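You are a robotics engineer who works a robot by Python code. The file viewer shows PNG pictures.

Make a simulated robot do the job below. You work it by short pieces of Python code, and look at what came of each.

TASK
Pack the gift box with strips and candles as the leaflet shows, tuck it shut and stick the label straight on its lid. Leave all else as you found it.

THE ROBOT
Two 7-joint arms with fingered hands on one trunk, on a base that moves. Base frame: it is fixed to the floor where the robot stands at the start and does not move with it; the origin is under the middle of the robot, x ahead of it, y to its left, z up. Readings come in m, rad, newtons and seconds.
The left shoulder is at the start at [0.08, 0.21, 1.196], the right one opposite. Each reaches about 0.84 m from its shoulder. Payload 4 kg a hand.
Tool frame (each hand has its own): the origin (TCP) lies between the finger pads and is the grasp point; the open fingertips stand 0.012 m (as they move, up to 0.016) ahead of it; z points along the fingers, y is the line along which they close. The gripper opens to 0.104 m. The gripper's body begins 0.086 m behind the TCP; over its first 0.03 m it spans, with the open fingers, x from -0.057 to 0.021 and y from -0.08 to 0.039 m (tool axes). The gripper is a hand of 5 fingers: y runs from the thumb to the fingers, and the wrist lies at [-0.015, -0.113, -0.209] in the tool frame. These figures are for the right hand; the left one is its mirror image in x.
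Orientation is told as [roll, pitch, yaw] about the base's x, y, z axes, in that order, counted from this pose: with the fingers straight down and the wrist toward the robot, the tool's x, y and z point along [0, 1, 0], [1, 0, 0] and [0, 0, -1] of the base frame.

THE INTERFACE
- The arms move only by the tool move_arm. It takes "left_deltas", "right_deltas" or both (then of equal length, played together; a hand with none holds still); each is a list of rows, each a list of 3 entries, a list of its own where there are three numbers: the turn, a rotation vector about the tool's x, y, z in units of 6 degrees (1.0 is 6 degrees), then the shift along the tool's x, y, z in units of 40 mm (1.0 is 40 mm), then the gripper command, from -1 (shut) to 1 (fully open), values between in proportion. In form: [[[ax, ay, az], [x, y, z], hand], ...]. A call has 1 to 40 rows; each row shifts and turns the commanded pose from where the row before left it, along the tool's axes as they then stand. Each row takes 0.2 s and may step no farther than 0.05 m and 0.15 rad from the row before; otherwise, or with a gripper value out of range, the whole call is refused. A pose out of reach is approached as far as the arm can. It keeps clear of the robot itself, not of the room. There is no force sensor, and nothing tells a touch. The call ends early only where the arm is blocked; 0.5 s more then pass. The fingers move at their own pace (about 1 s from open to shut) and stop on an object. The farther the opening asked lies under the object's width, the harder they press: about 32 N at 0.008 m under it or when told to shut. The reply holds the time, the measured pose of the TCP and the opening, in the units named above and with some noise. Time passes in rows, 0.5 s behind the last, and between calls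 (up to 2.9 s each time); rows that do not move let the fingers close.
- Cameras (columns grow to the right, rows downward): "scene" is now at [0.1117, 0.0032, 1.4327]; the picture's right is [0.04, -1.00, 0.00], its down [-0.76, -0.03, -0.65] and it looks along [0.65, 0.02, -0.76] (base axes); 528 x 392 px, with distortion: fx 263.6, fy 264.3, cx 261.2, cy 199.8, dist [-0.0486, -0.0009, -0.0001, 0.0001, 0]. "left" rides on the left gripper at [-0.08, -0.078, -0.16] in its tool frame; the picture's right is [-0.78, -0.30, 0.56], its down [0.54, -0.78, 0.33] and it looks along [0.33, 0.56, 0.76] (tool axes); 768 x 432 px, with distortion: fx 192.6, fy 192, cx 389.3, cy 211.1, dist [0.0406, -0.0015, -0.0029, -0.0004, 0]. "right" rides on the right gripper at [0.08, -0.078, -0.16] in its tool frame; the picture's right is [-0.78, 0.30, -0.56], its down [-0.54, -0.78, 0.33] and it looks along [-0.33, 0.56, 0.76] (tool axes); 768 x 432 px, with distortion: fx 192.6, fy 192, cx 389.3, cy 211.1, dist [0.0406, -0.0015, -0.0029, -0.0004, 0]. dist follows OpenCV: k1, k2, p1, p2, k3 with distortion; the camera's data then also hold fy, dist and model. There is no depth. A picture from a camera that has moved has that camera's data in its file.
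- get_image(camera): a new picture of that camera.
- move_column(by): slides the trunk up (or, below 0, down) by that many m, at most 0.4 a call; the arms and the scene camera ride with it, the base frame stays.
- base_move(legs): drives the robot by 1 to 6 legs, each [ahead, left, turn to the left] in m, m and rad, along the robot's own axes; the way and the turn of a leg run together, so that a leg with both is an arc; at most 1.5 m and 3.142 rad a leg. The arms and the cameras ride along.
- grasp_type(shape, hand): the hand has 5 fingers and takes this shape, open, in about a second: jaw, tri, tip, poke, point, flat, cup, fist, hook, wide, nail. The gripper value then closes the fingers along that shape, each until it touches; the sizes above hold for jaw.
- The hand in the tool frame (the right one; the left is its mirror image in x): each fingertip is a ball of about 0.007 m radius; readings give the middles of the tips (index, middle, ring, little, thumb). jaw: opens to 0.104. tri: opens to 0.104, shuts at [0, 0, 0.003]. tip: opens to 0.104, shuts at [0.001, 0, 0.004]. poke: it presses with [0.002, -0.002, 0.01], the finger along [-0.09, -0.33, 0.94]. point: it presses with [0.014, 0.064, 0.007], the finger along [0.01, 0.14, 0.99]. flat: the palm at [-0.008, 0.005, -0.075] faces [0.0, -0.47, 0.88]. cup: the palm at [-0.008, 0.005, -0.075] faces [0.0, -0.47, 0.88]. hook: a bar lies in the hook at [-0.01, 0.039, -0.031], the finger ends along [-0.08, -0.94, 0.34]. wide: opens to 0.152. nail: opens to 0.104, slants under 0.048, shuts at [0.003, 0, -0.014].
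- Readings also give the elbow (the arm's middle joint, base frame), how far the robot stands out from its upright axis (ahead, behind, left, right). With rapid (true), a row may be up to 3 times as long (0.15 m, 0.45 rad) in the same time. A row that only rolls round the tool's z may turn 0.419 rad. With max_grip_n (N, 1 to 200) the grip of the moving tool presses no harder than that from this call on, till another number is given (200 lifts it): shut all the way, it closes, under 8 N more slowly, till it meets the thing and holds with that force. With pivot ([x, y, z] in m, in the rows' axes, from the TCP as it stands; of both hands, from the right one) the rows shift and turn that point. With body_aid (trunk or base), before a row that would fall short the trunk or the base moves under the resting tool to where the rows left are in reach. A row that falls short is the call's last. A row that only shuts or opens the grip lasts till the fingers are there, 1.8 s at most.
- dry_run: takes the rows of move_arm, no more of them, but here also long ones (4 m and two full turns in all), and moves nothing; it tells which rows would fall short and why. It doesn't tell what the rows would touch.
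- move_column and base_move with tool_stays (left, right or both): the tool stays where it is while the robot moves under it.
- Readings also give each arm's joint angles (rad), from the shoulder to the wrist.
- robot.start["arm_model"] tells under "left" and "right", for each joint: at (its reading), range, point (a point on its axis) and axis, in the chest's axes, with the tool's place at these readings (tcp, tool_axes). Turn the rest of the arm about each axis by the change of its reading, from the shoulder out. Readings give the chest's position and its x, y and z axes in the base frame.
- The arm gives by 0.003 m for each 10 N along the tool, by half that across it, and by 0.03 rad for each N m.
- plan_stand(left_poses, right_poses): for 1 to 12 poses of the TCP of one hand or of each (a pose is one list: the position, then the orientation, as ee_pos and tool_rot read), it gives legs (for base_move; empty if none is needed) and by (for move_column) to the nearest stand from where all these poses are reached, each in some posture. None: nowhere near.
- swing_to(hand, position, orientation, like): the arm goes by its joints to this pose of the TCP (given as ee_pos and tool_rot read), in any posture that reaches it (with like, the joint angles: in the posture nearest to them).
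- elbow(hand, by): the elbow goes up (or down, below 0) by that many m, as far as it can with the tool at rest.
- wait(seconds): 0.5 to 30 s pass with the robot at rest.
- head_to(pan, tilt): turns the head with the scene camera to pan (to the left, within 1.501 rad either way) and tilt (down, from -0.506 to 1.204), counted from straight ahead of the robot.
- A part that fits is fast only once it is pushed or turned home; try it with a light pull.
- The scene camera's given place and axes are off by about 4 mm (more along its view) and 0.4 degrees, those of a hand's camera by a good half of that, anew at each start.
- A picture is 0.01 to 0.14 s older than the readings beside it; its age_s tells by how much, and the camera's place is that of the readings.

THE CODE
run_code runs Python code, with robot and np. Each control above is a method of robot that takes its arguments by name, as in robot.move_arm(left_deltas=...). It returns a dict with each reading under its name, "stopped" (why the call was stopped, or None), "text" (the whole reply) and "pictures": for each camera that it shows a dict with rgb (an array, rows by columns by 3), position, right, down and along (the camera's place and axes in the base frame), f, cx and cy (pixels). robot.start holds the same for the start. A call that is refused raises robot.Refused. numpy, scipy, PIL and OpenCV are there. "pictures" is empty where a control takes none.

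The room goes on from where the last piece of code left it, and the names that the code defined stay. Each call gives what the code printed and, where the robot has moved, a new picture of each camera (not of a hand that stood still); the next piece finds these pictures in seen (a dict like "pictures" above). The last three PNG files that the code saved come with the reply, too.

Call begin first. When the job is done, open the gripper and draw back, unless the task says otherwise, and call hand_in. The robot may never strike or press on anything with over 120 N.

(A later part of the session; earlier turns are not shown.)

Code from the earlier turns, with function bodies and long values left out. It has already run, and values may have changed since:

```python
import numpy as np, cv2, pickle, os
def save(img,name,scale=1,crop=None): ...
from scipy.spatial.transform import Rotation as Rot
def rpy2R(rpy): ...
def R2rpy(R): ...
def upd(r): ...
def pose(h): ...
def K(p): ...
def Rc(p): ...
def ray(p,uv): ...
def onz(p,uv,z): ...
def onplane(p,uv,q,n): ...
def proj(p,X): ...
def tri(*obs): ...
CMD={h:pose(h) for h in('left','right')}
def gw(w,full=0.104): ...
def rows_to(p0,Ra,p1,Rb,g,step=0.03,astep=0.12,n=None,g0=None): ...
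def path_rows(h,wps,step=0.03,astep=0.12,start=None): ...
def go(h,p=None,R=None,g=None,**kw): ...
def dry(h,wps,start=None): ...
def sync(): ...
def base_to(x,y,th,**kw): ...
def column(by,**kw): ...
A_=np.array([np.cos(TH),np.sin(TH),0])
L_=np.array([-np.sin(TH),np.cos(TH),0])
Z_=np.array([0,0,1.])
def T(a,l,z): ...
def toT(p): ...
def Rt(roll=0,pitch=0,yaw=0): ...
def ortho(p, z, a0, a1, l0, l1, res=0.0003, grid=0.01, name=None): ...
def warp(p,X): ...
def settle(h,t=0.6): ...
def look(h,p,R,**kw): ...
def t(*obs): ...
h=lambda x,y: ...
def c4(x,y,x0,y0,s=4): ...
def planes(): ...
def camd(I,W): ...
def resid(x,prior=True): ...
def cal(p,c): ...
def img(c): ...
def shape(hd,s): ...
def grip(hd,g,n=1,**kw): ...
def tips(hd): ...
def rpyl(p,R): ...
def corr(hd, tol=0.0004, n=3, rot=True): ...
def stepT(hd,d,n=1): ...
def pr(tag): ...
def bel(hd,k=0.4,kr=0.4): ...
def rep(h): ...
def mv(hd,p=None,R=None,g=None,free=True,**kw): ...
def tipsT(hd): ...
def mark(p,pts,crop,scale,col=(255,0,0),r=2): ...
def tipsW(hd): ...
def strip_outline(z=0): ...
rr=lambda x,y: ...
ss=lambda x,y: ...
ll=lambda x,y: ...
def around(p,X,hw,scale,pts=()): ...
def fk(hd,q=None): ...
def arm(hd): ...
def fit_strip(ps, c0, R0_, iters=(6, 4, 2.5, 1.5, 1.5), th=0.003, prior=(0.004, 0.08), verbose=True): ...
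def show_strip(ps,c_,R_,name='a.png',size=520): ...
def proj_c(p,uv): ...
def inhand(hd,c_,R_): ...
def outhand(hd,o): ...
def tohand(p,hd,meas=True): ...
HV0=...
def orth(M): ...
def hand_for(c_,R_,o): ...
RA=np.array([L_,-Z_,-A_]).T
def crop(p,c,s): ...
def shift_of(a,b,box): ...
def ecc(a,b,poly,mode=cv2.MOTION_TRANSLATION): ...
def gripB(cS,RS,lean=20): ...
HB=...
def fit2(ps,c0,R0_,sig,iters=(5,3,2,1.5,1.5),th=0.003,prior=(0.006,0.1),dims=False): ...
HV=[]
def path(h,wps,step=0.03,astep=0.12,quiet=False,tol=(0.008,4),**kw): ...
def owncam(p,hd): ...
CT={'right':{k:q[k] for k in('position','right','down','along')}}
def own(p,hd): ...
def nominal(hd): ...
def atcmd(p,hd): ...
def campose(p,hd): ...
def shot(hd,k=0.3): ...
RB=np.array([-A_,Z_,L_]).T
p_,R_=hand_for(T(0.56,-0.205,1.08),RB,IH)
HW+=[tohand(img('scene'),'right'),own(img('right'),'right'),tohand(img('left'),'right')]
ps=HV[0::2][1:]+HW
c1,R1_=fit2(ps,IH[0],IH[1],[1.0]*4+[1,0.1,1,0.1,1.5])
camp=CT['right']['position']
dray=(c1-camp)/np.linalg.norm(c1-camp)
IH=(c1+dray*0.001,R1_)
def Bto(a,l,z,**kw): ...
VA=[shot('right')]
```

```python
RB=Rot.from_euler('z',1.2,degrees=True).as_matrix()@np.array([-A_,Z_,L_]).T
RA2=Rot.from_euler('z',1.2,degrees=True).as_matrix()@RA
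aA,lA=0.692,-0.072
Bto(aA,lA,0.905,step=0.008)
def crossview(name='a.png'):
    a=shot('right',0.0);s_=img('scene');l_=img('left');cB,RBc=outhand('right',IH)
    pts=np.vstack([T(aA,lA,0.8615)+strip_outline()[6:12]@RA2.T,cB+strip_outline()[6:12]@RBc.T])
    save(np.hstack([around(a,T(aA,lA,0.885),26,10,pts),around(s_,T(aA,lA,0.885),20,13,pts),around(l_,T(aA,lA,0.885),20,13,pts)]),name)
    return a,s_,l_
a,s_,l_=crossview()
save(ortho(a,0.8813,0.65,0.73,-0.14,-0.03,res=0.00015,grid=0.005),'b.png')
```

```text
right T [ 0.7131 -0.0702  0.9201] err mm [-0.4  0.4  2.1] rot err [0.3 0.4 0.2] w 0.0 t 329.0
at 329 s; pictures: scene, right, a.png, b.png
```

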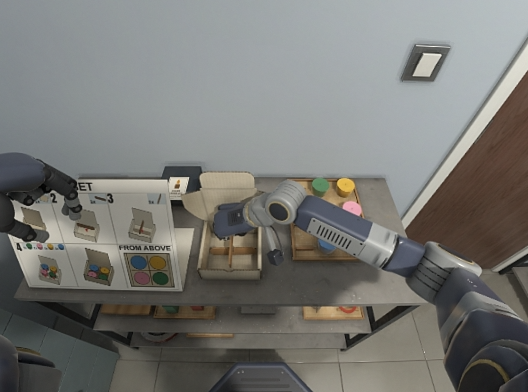

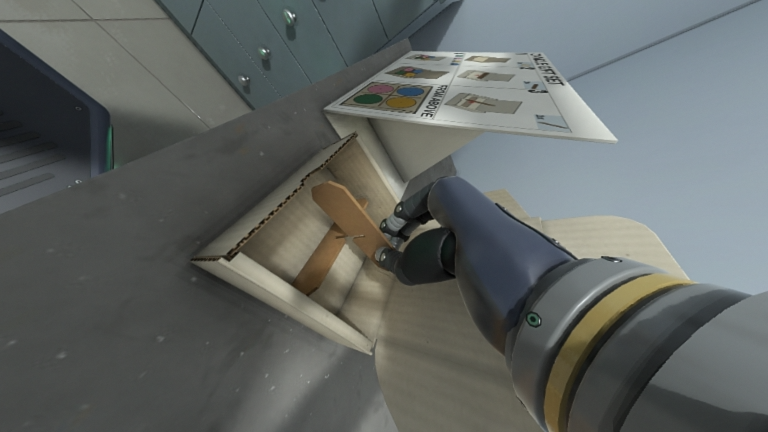

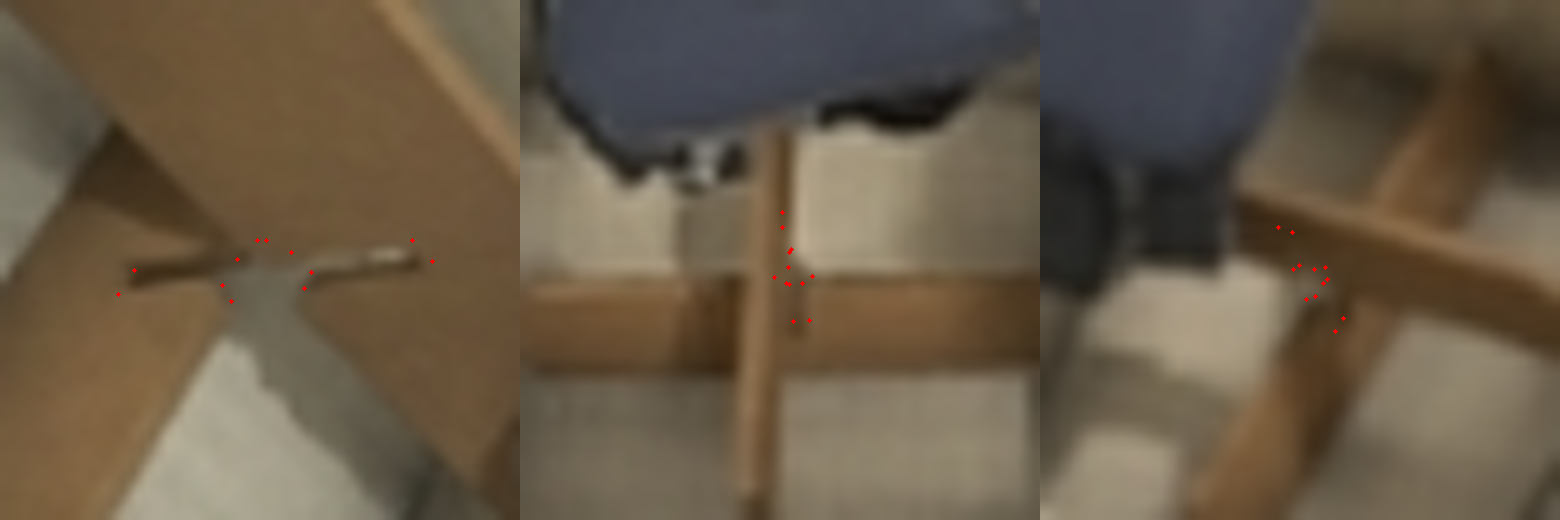

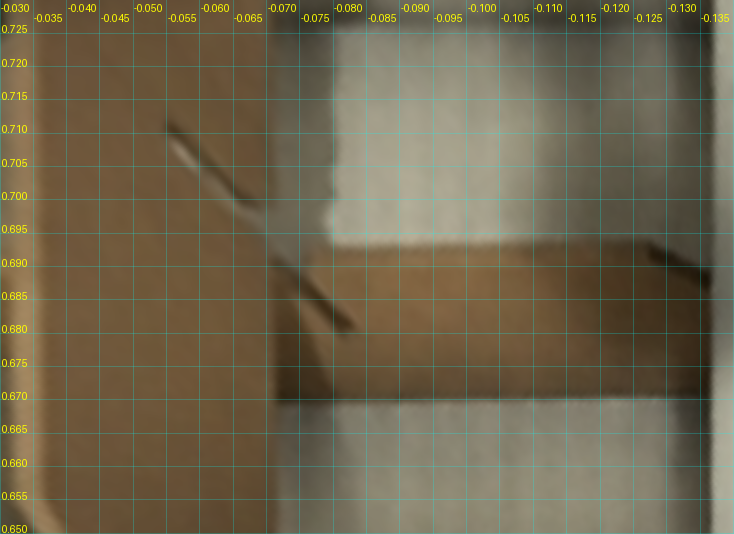

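```python
ims=[]
for z in(0.893,0.884,0.879):
    Bto(aA,lA,z,step=0.003,free=False);a=shot('right',0)
    ims.append(crop(a,(285,170,405,310),4.4));print(tips('right')[[0,1,4]].ravel()*1000)
save(np.hstack(ims),'b.png');crossview();
```

```text
right T [ 0.7134 -0.0683  0.9054] err mm [-0.1  2.3 -0.6] rot err [ 0.2 -0.1  0.2] w 0.0 t 330.9
[ 8.4  6.7  4.  -8.6  4.3  3.1  0.3 -7.   1.9]
right T [ 0.7144 -0.0706  0.8968] err mm [ 0.8  0.  -0.2] rot err [ 0.2 -0.1  0.2] w 0.0 t 332.5
[ 8.4  6.7  4.  -8.6  4.3  3.1  0.3 -7.   1.9]
right T [ 0.7139 -0.0702  0.8924] err mm [0.4 0.4 0.4] rot err [ 0.2 -0.2  0.2] w 0.0013 t 333.7
[ 8.8  6.3  4.4 -8.6  4.3  3.1 -0.5 -7.5  1.8]
at 334 s; pictures: scene, right, b.png, a.png
```

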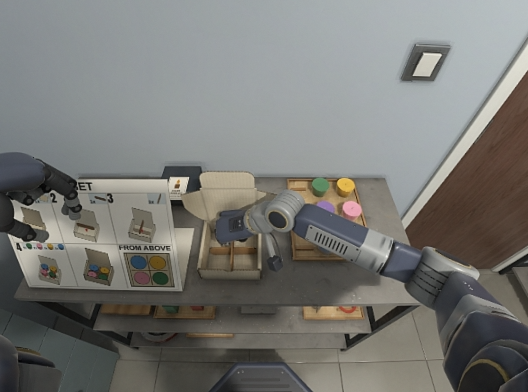

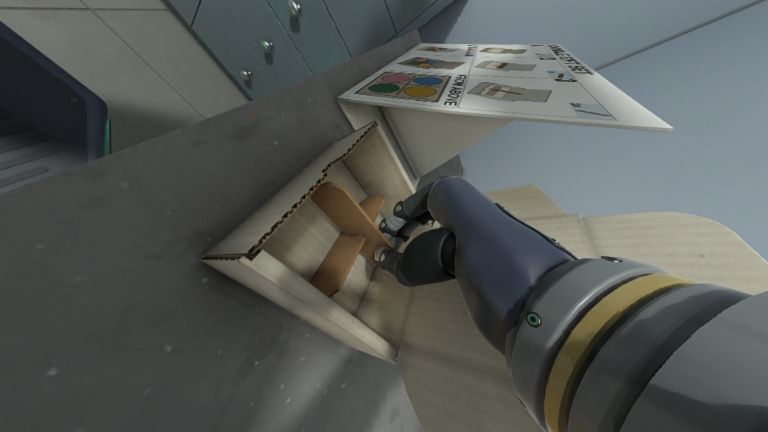

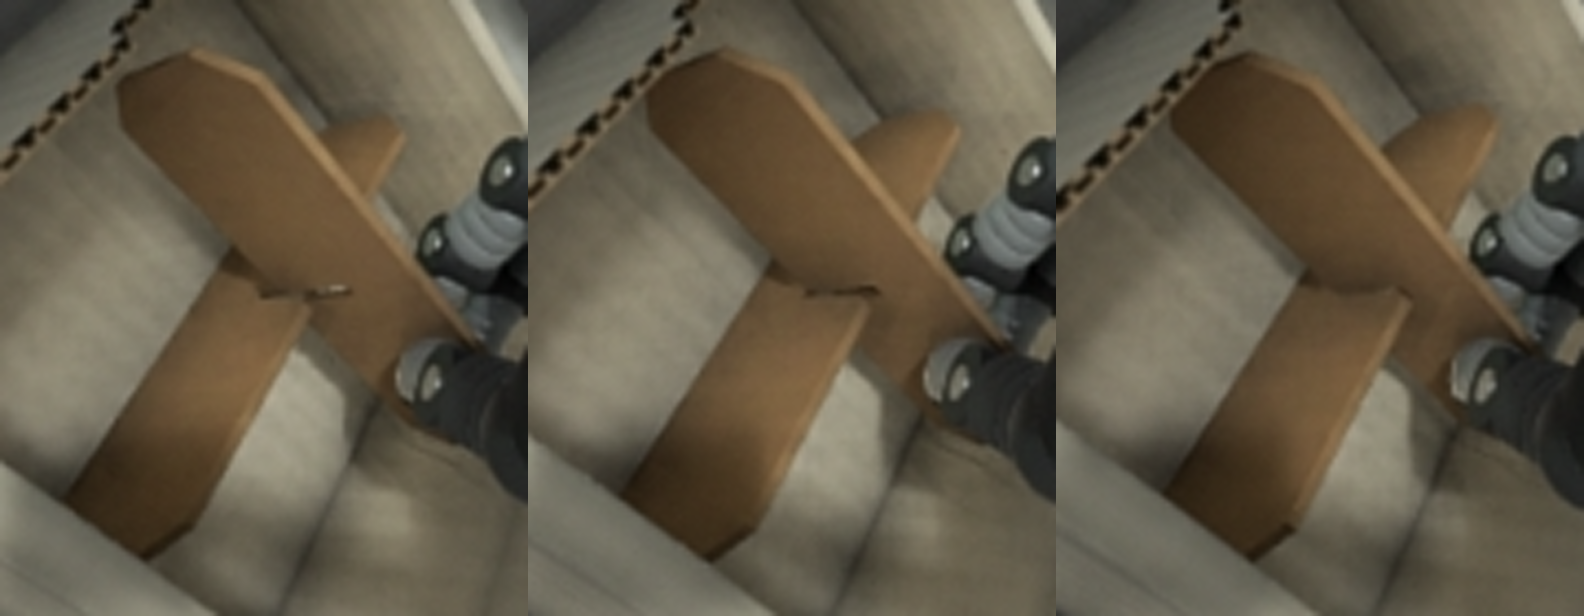

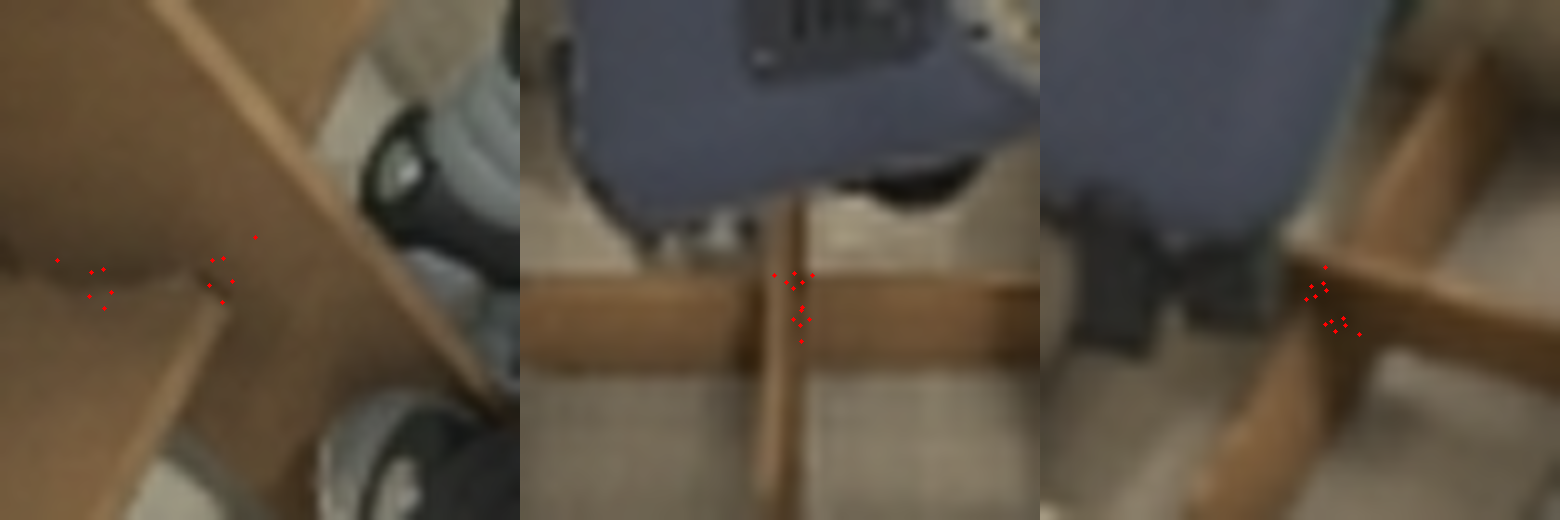

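```python
ims=[]
for z in(0.875,0.871,0.867):
    Bto(aA,lA,z,step=0.002,free=False);a=shot('right',0)
    print('cam err',(toT(campose(img('right'),'right')[0]-CMD['right'][0])*1000).round(1))
    ims.append(crop(a,(285,170,405,310),4.4));print(tips('right')[[0,1,4]].ravel()*1000)
save(np.hstack(ims),'b.png');crossview();
```

```text
right T [ 0.714  -0.07    0.8884] err mm [0.4 0.6 0.4] rot err [ 0.2 -0.2  0.2] w 0.0013 t 334.9
cam err [ 1.4 -0.2 -0.8]
[ 8.8  6.3  4.4 -8.6  4.3  3.1 -0.5 -7.5  1.8]
right T [ 0.7145 -0.0709  0.885 ] err mm [ 0.9 -0.3  1. ] rot err [ 0.2 -0.1  0.2] w 0.0013 t 336.1
cam err [ 0.7 -0.5 -2.4]
[ 8.8  6.3  4.4 -8.6  4.3  3.1 -0.5 -7.5  1.8]
right T [ 0.7146 -0.0705  0.879 ] err mm [ 1.   0.1 -1. ] rot err [ 0.2 -0.2  0.1] w 0.0013 t 337.3
cam err [ 0.9 -0.7 -0.5]
[ 8.8  6.3  4.4 -8.6  4.3  3.1 -0.5 -7.5  1.8]
at 337 s; pictures: scene, right, b.png, a.png
```

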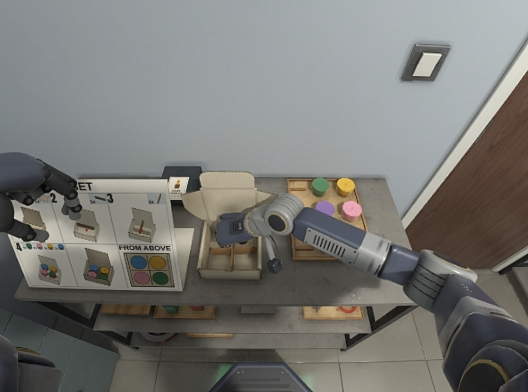

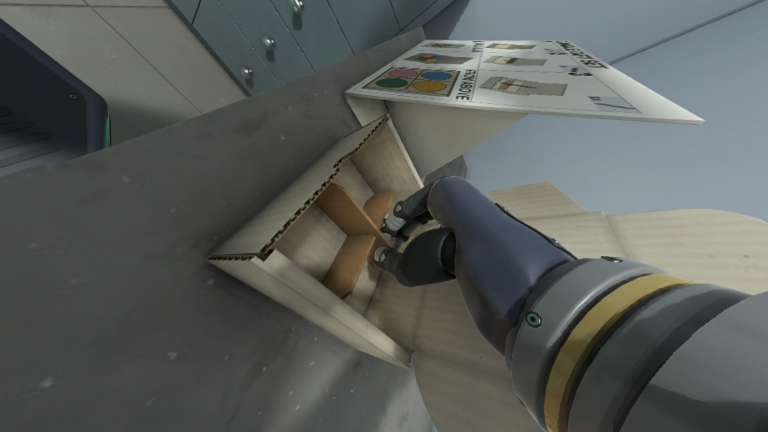

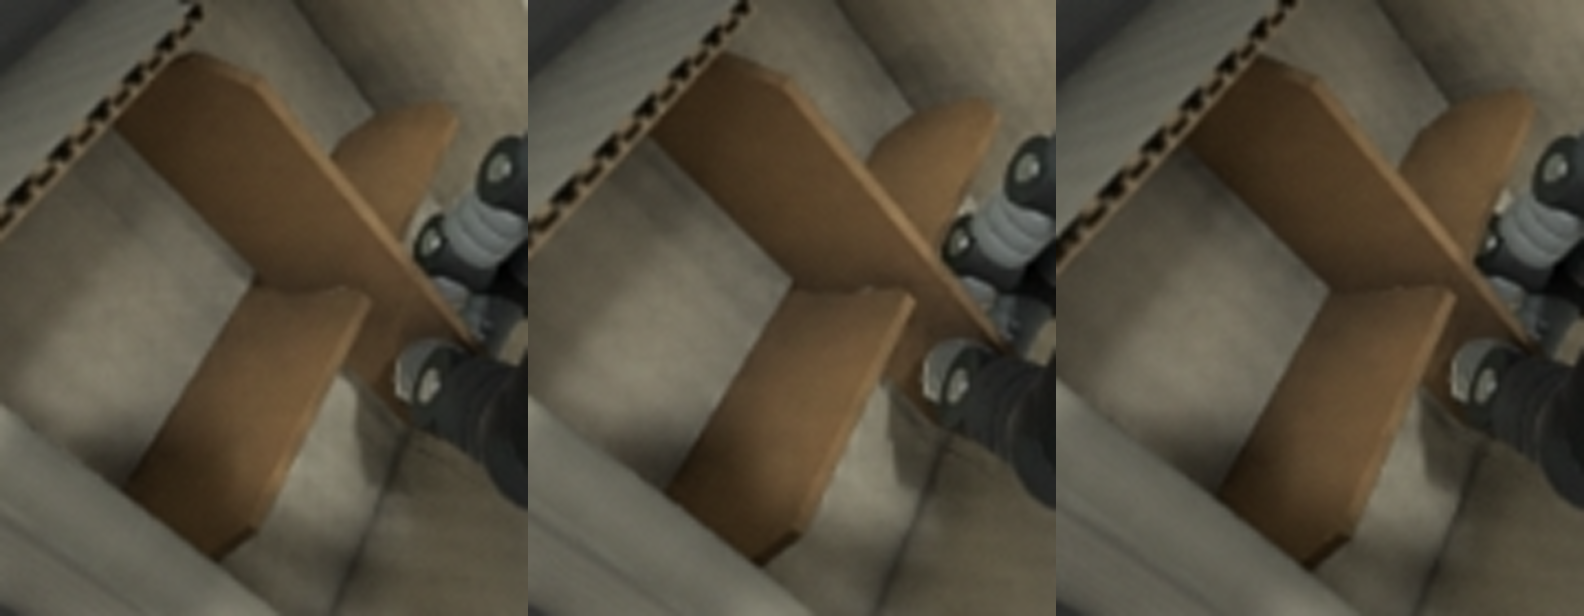

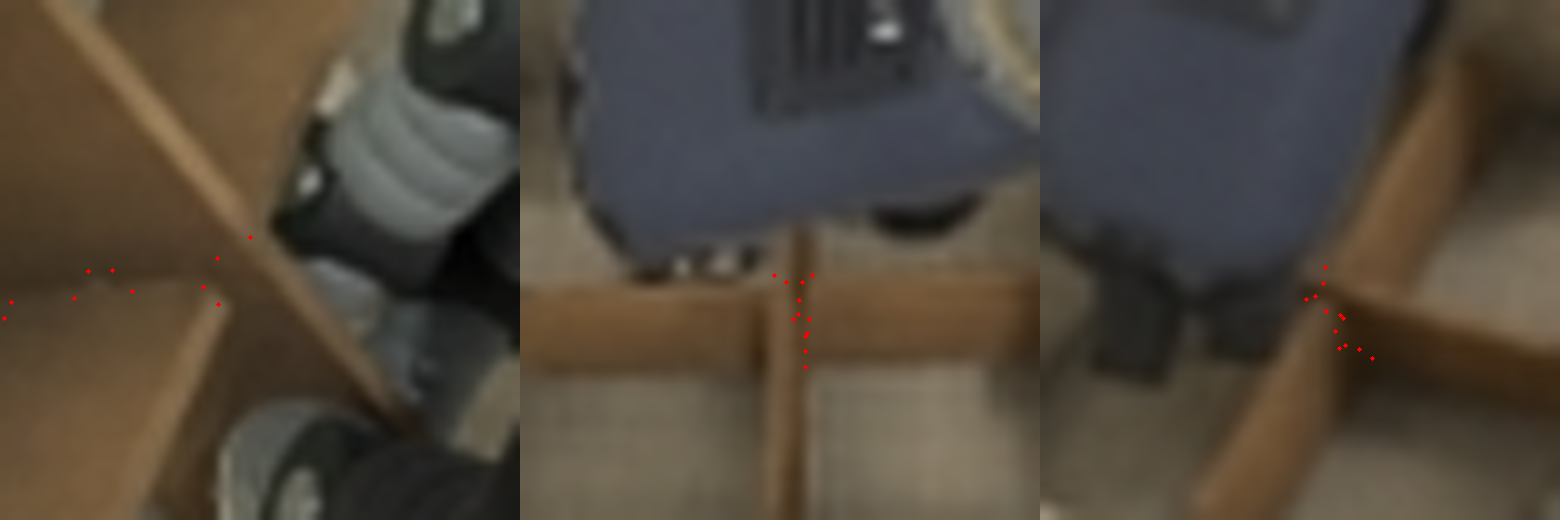

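```python
grip('right',gw(0.008),3);settle('right')
a=shot('right',0);A1=crop(a,(285,170,405,310),4.4)
p_,R_=CMD['right'];mv('right',p_+T(0.002,0,0.006),None,gw(0.016),step=0.003)
mv('right',p_+T(0.0,0,0.06),step=0.01)
b=shot('right');save(np.hstack([A1,crop(b,(265,170,385,310),4.4)]),'a.png')
mv('right',T(0.66,-0.24,1.02),Rt(yaw=60));c=shot('right');s_=img('scene')
save(np.hstack([ortho(p,0.8813,0.61,0.77,-0.15,0.01,res=0.0003) for p in (b,c,s_)]),'b.png')
```

```text
right T [ 0.7174 -0.0708  0.8861] err mm [ 1.8 -0.3  0.1] rot err [ 0.2 -0.3  0.2] w 0.0177 t 341.0
right T [ 0.7124 -0.0707  0.9384] err mm [-1.2 -0.1 -1.6] rot err [ 0.1 -0.2  0.1] w 0.0177 t 343.1
right T [ 0.6598 -0.2397  1.0219] err mm [-0.2  0.3  1.9] rot err [0.1 0.1 0.1] w 0.0178 t 345.6
at 346 s; pictures: scene, right, a.png, b.png
```

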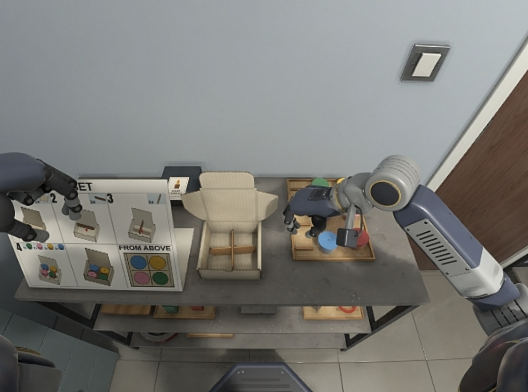

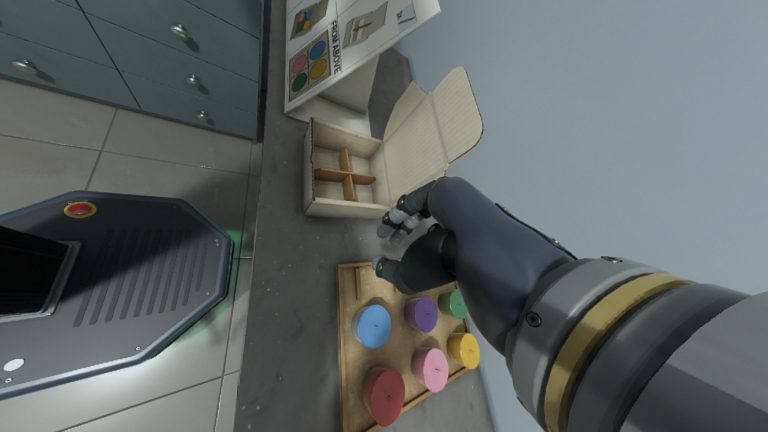

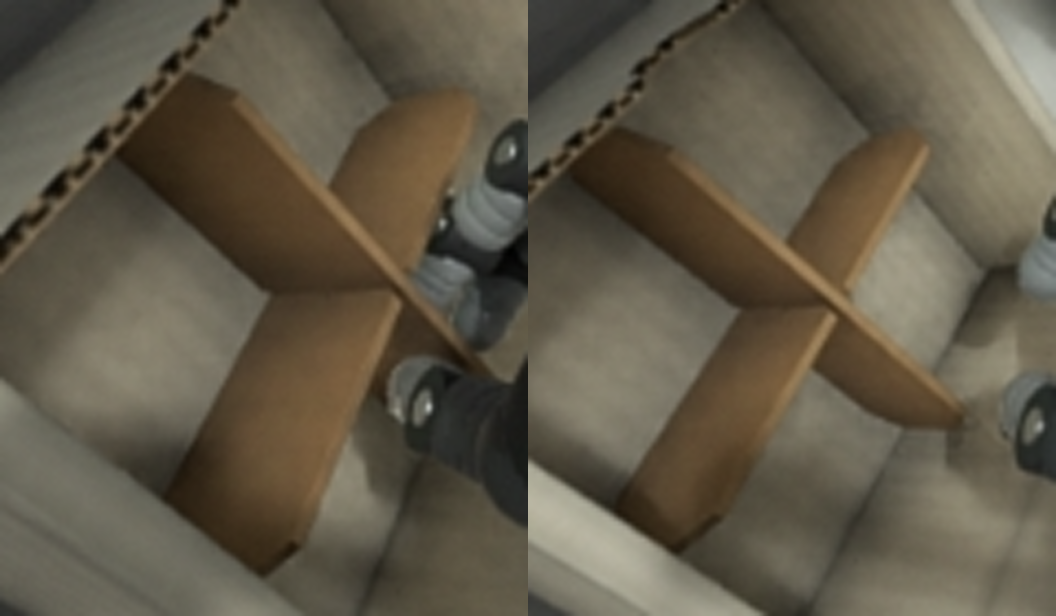

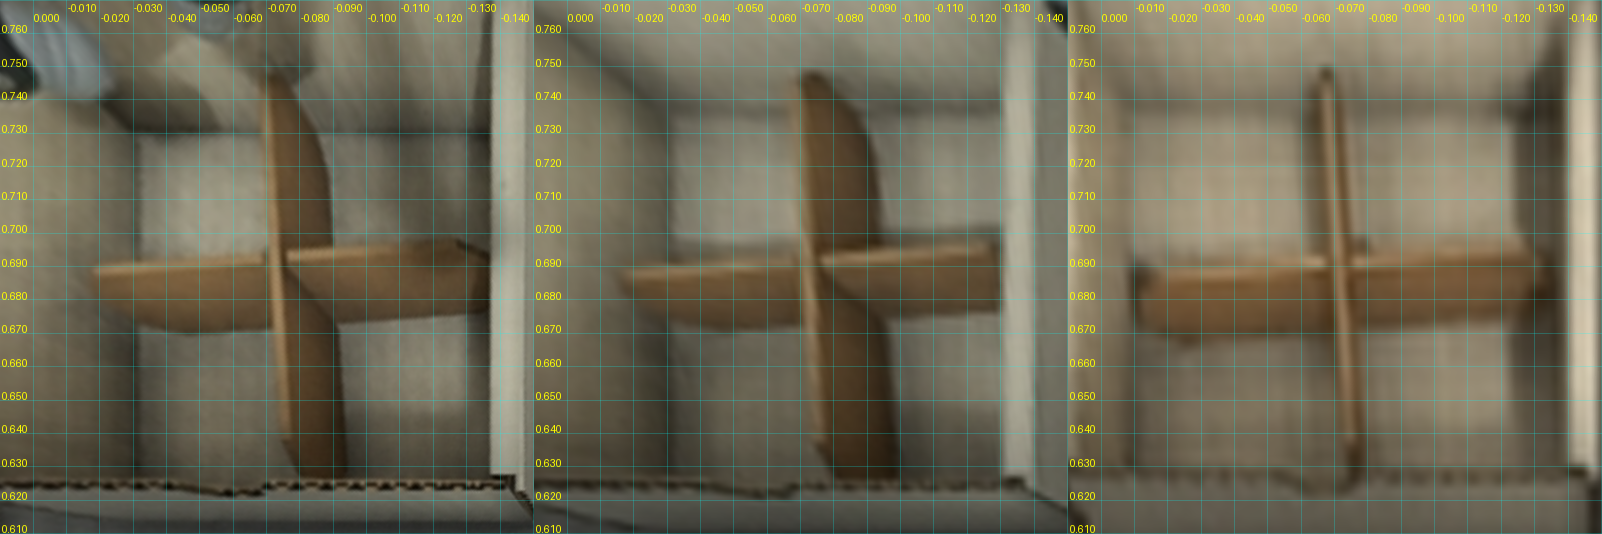

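```python
shape('right','tip')
mv('right',T(0.67,-0.16,0.99),Rt(yaw=0),gw(0.02))
mv('right',T(0.6915,-0.118,0.92),step=0.015)
mv('right',T(0.6915,-0.118,0.878),step=0.008)
a=shot('right');print(tipsT('right')[[0,4]])
grip('right',gw(0.010),2);grip('right',gw(0.006),2);grip('right',gw(0.002),3,max_grip_n=3);print(tipsT('right')[[0,4]])
b=shot('right')
grip('right',gw(0.016),2)
mv('right',T(0.6915,-0.118,0.93),step=0.01);c=shot('right')
save(np.hstack([ortho(p,0.8813,0.61,0.77,-0.15,0.01,res=0.0003) for p in (a,b,c)]),'b.png')
```

```text
right T [ 0.6702 -0.1584  0.9893] err mm [ 0.2  1.6 -0.7] rot err [-0.2  0.  -0.3] w 0.0175 t 350.1
right T [ 0.6915 -0.1185  0.9201] err mm [ 0.  -0.5  0.1] rot err [-0.1  0.  -0.2] w 0.0175 t 352.9
right T [ 0.6921 -0.1185  0.8792] err mm [ 0.6 -0.5  1.2] rot err [-0.1 -0.1 -0.1] w 0.0184 t 354.9
[[ 0.7085 -0.1172  0.8751]
 [ 0.6742 -0.1188  0.8762]]
[[ 0.697  -0.118   0.8759]
 [ 0.6818 -0.1176  0.8766]]
right T [ 0.6925 -0.1187  0.9293] err mm [ 1.  -0.7 -0.7] rot err [ 0.1 -0.1 -0.1] w 0.0158 t 361.2
at 361 s; pictures: scene, right, b.png
```

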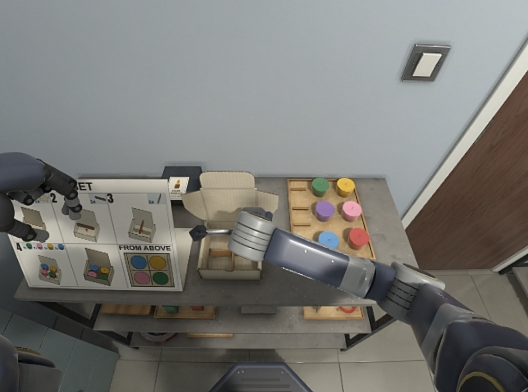

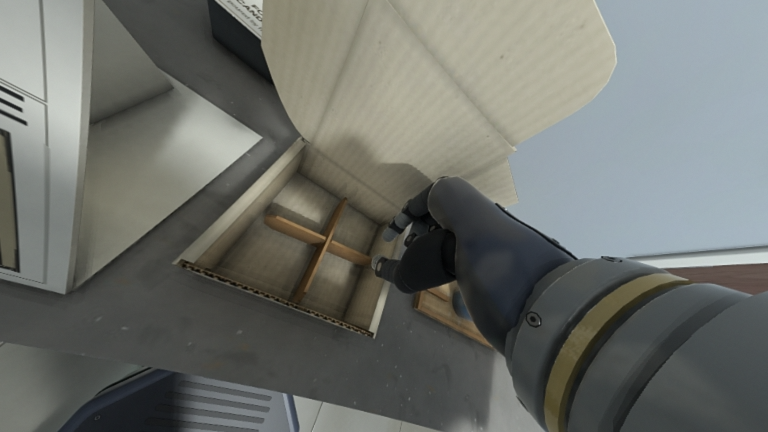

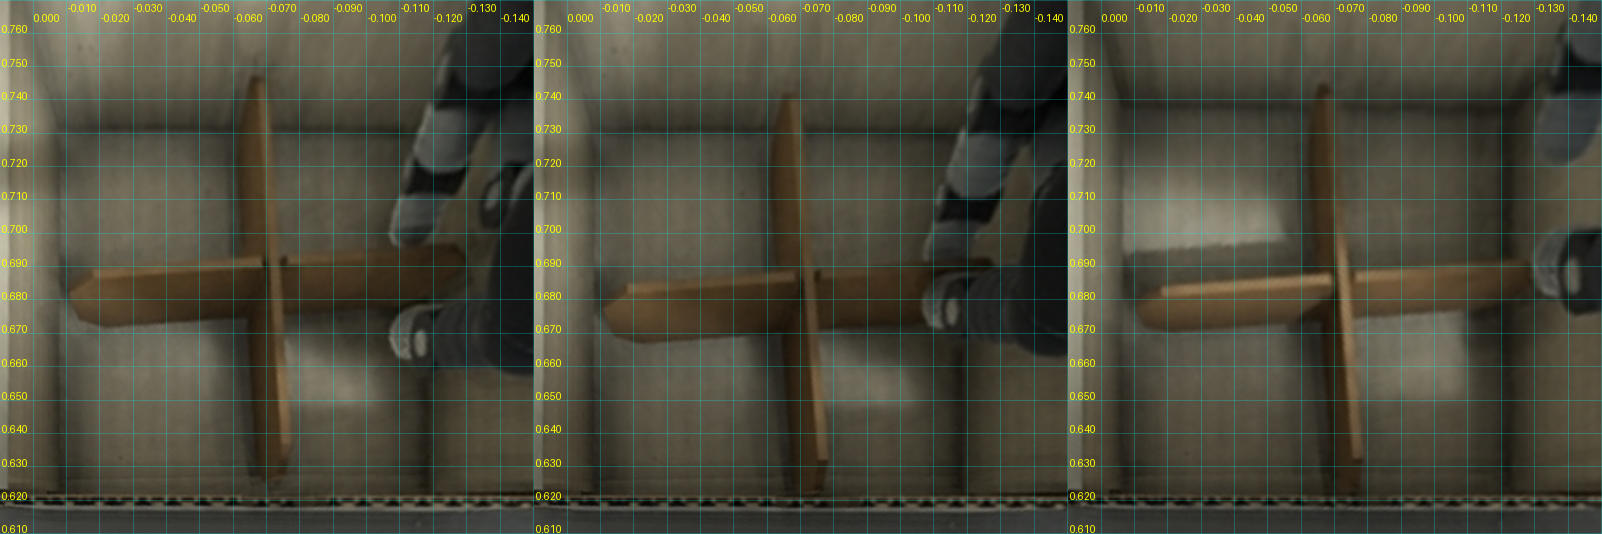

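```python
mv('right',T(0.6915,-0.116,0.878),step=0.01)
grip('right',gw(0.006),2);grip('right',-1,3,max_grip_n=6);print(tipsT('right')[[0,4]])
a=shot('right',0)
p_,R_=CMD['right'];dR=Rot.from_euler('z',-3.8,degrees=True).as_matrix();c0=T(0.6865,-0.072,0);c1_=T(0.691,-0.071,0)
path('right',[(c1_+dR@(p_-c0),dR@R_)],step=0.0005,astep=0.015);settle('right')
b=shot('right',0)
save(np.hstack([ortho(p,0.8813,0.61,0.77,-0.15,0.01,res=0.0003) for p in (a,b)]),'b.png')
```

```text
right T [ 0.6912 -0.1162  0.8787] err mm [-0.3 -0.2  0.7] rot err [-0.1 -0.1 -0.1] w 0.0158 t 363.2
[[ 0.6976 -0.1142  0.8756]
 [ 0.6833 -0.1154  0.8762]]
right T [ 0.6936 -0.1146  0.878 ] err mm [ 0.7  0.6 -0.3] rot err [-0.2  0.3  0.3] w 0.0062 t 367.2
at 368 s; pictures: scene, right, b.png
```

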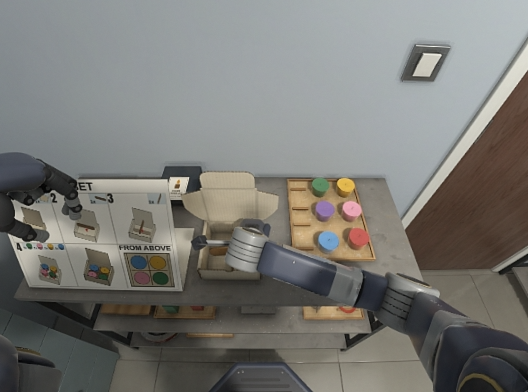

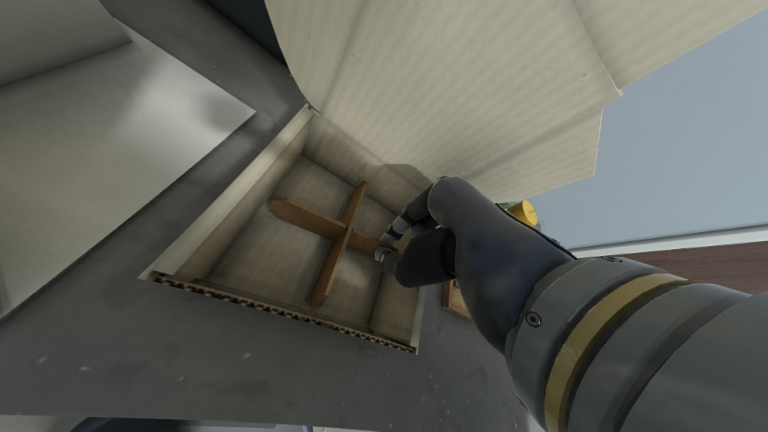

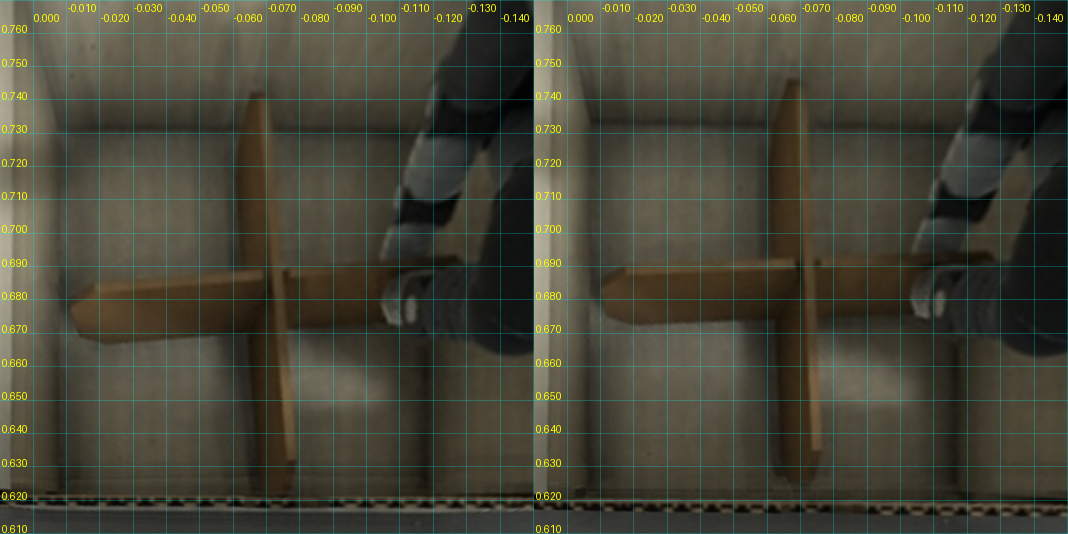

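```python
p_,R_=CMD['right'];dR=Rot.from_euler('z',-2.6,degrees=True).as_matrix();c0=T(0.6905,-0.072,0);c1_=T(0.6915,-0.0712,0)
path('right',[(c1_+dR@(p_-c0),dR@R_)],step=0.0005,astep=0.012);settle('right')
a=shot('right',0)
grip('right',gw(0.016),3)
mv('right',CMD['right'][0]+Z_*0.05,step=0.01);b=shot('right')
mv('right',T(0.67,-0.15,0.97),Rt(yaw=30));c=shot('right')
save(np.hstack([ortho(p,0.8813,0.61,0.77,-0.15,0.01,res=0.0003) for p in (a,b,c)]),'b.png')
```

```text
right T [ 0.6914 -0.1131  0.8781] err mm [-0.6  1.4 -0.2] rot err [0.1 0.2 0.2] w 0.0072 t 369.1
right T [ 0.6911 -0.1137  0.9275] err mm [-0.9  0.9 -0.8] rot err [ 0.1 -0.1  0.3] w 0.016 t 372.9
right T [ 0.6697 -0.149   0.9704] err mm [-0.3  1.   0.4] rot err [ 0.3 -0.1  0.1] w 0.016 t 374.9
at 375 s; pictures: scene, right, b.png
```

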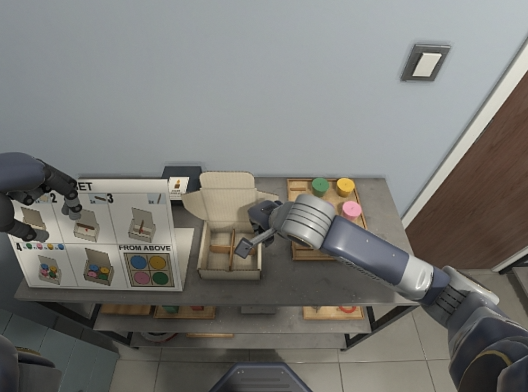

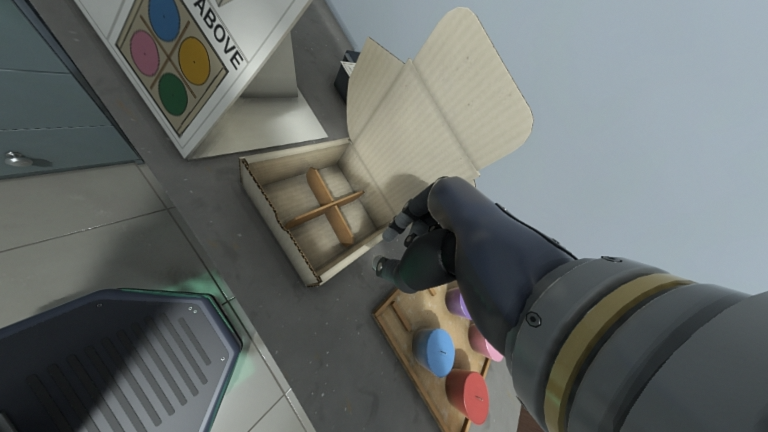

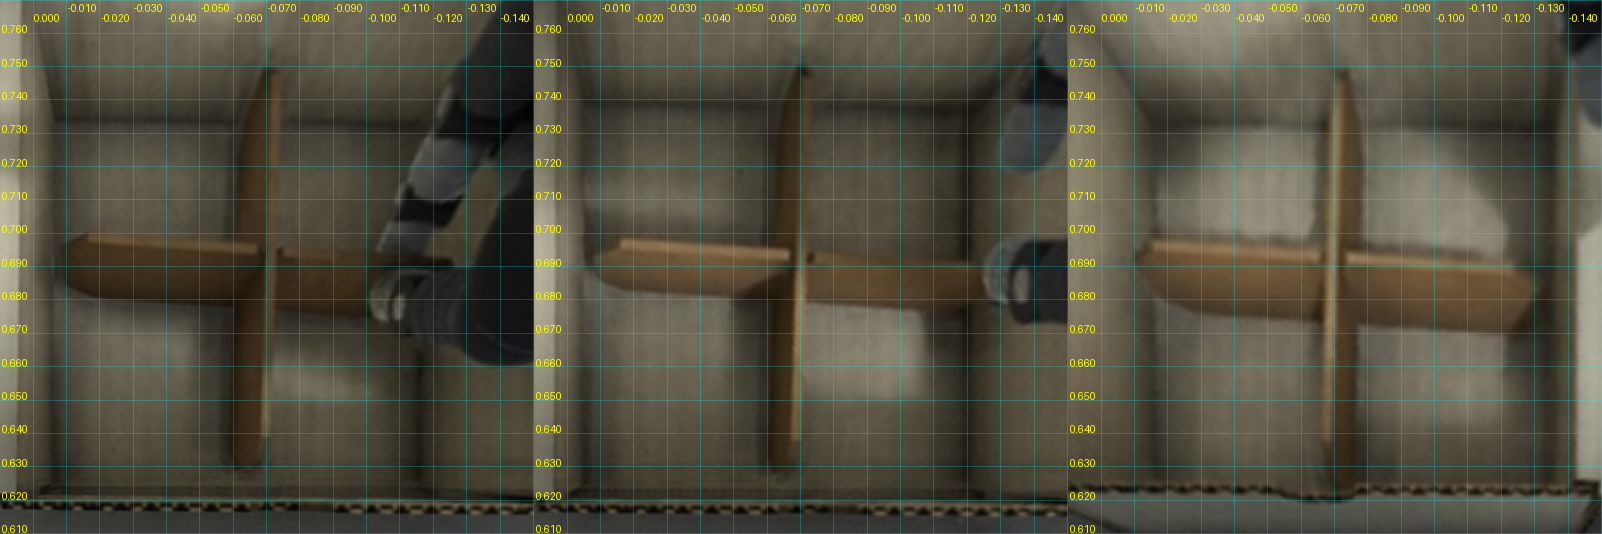

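```python
mv('right',T(0.6905,-0.116,0.93),Rt(yaw=-3.7),step=0.02)
mv('right',T(0.6905,-0.116,0.878),step=0.01)
grip('right',gw(0.006),2);grip('right',-1,3,max_grip_n=6);print(tipsT('right')[[0,4]])
a=shot('right',0)
p_,R_=CMD['right'];dR=Rot.from_euler('z',2.6,degrees=True).as_matrix();c0=T(0.6925,-0.070,0);c1_=T(0.692,-0.0705,0)
path('right',[(c1_+dR@(p_-c0),dR@R_)],step=0.0005,astep=0.012);settle('right')
b=shot('right',0)
grip('right',gw(0.016),3)
mv('right',CMD['right'][0]+Z_*0.05,step=0.01);c=shot('right')
save(np.hstack([ortho(p,0.8813,0.61,0.77,-0.15,0.01,res=0.0003) for p in (a,b,c)]),'b.png')
```

```text
right T [ 0.6907 -0.1173  0.9306] err mm [ 0.2 -1.3  0.6] rot err [-0.2  0.3 -0. ] w 0.016 t 376.8
right T [ 0.6909 -0.1164  0.878 ] err mm [ 0.4 -0.4  0. ] rot err [-0.2  0.1 -0. ] w 0.016 t 378.9
[[ 0.6981 -0.1161  0.8764]
 [ 0.6838 -0.1155  0.876 ]]
right T [ 0.6921 -0.1171  0.8768] err mm [-0.2 -0.4 -1.2] rot err [-0.3 -0.3 -0.3] w 0.0085 t 382.0
right T [ 0.6919 -0.1171  0.9285] err mm [-0.4 -0.4  0.5] rot err [-0.3 -0.2 -0.3] w 0.017 t 386.0
at 386 s; pictures: scene, right, b.png
```

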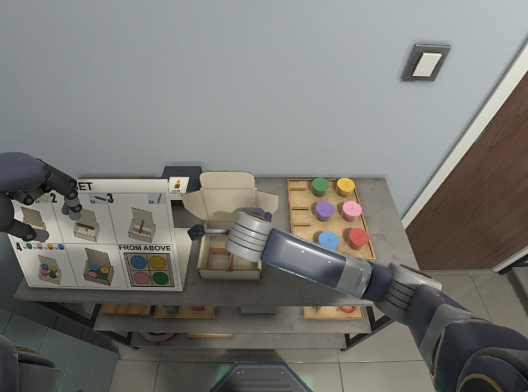

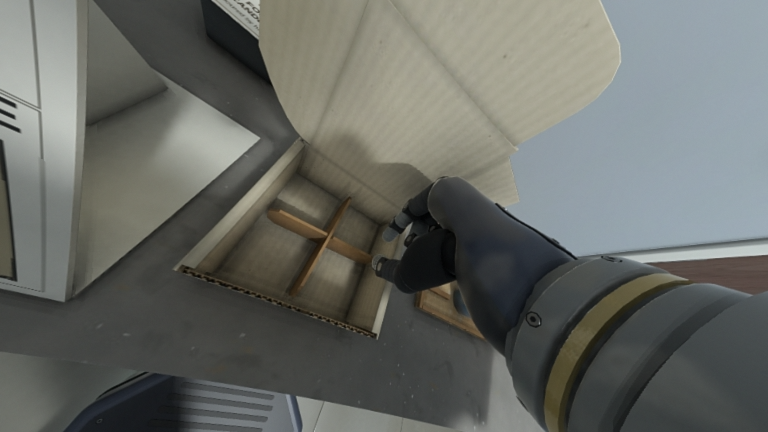

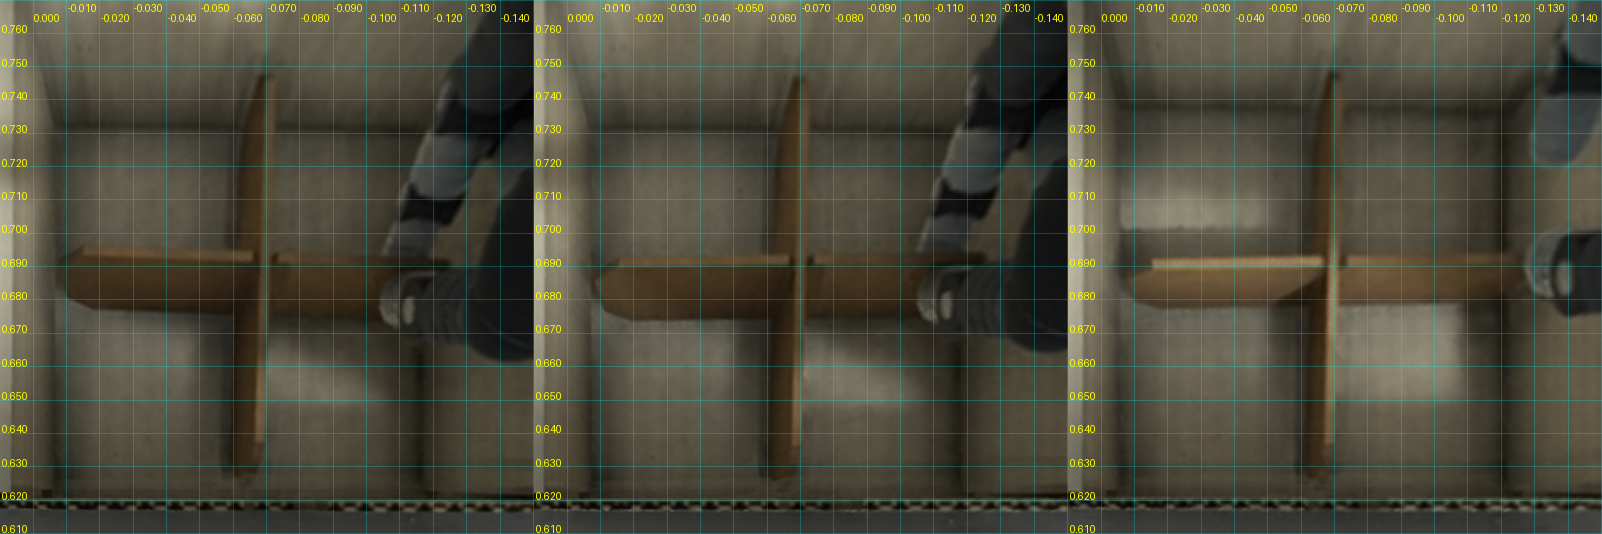

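```python
mv('right',T(0.64,-0.22,1.0),Rt(yaw=40));a=shot('right')
mv('right',T(0.66,-0.36,1.02),Rt(yaw=75));b=shot('right');s_=img('scene');l_=img('left')
LV=[a,b,s_,l_]
save(np.hstack([crop(a,(280,0,540,230),3),crop(b,(280,0,540,230),3)]),'a.png')
save(np.hstack([crop(s_,(170,155,300,285),6),crop(l_,(380,90,510,220),6)]),'b.png')
```

```text
right T [ 0.6411 -0.2206  0.9998] err mm [ 1.1 -0.6 -0.2] rot err [ 0.5 -0.   0.2] w 0.017 t 388.4
right T [ 0.6602 -0.359   1.0187] err mm [ 0.2  1.  -1.3] rot err [-0.   0.1  0. ] w 0.017 t 391.2
at 391 s; pictures: scene, right, a.png, b.png
```

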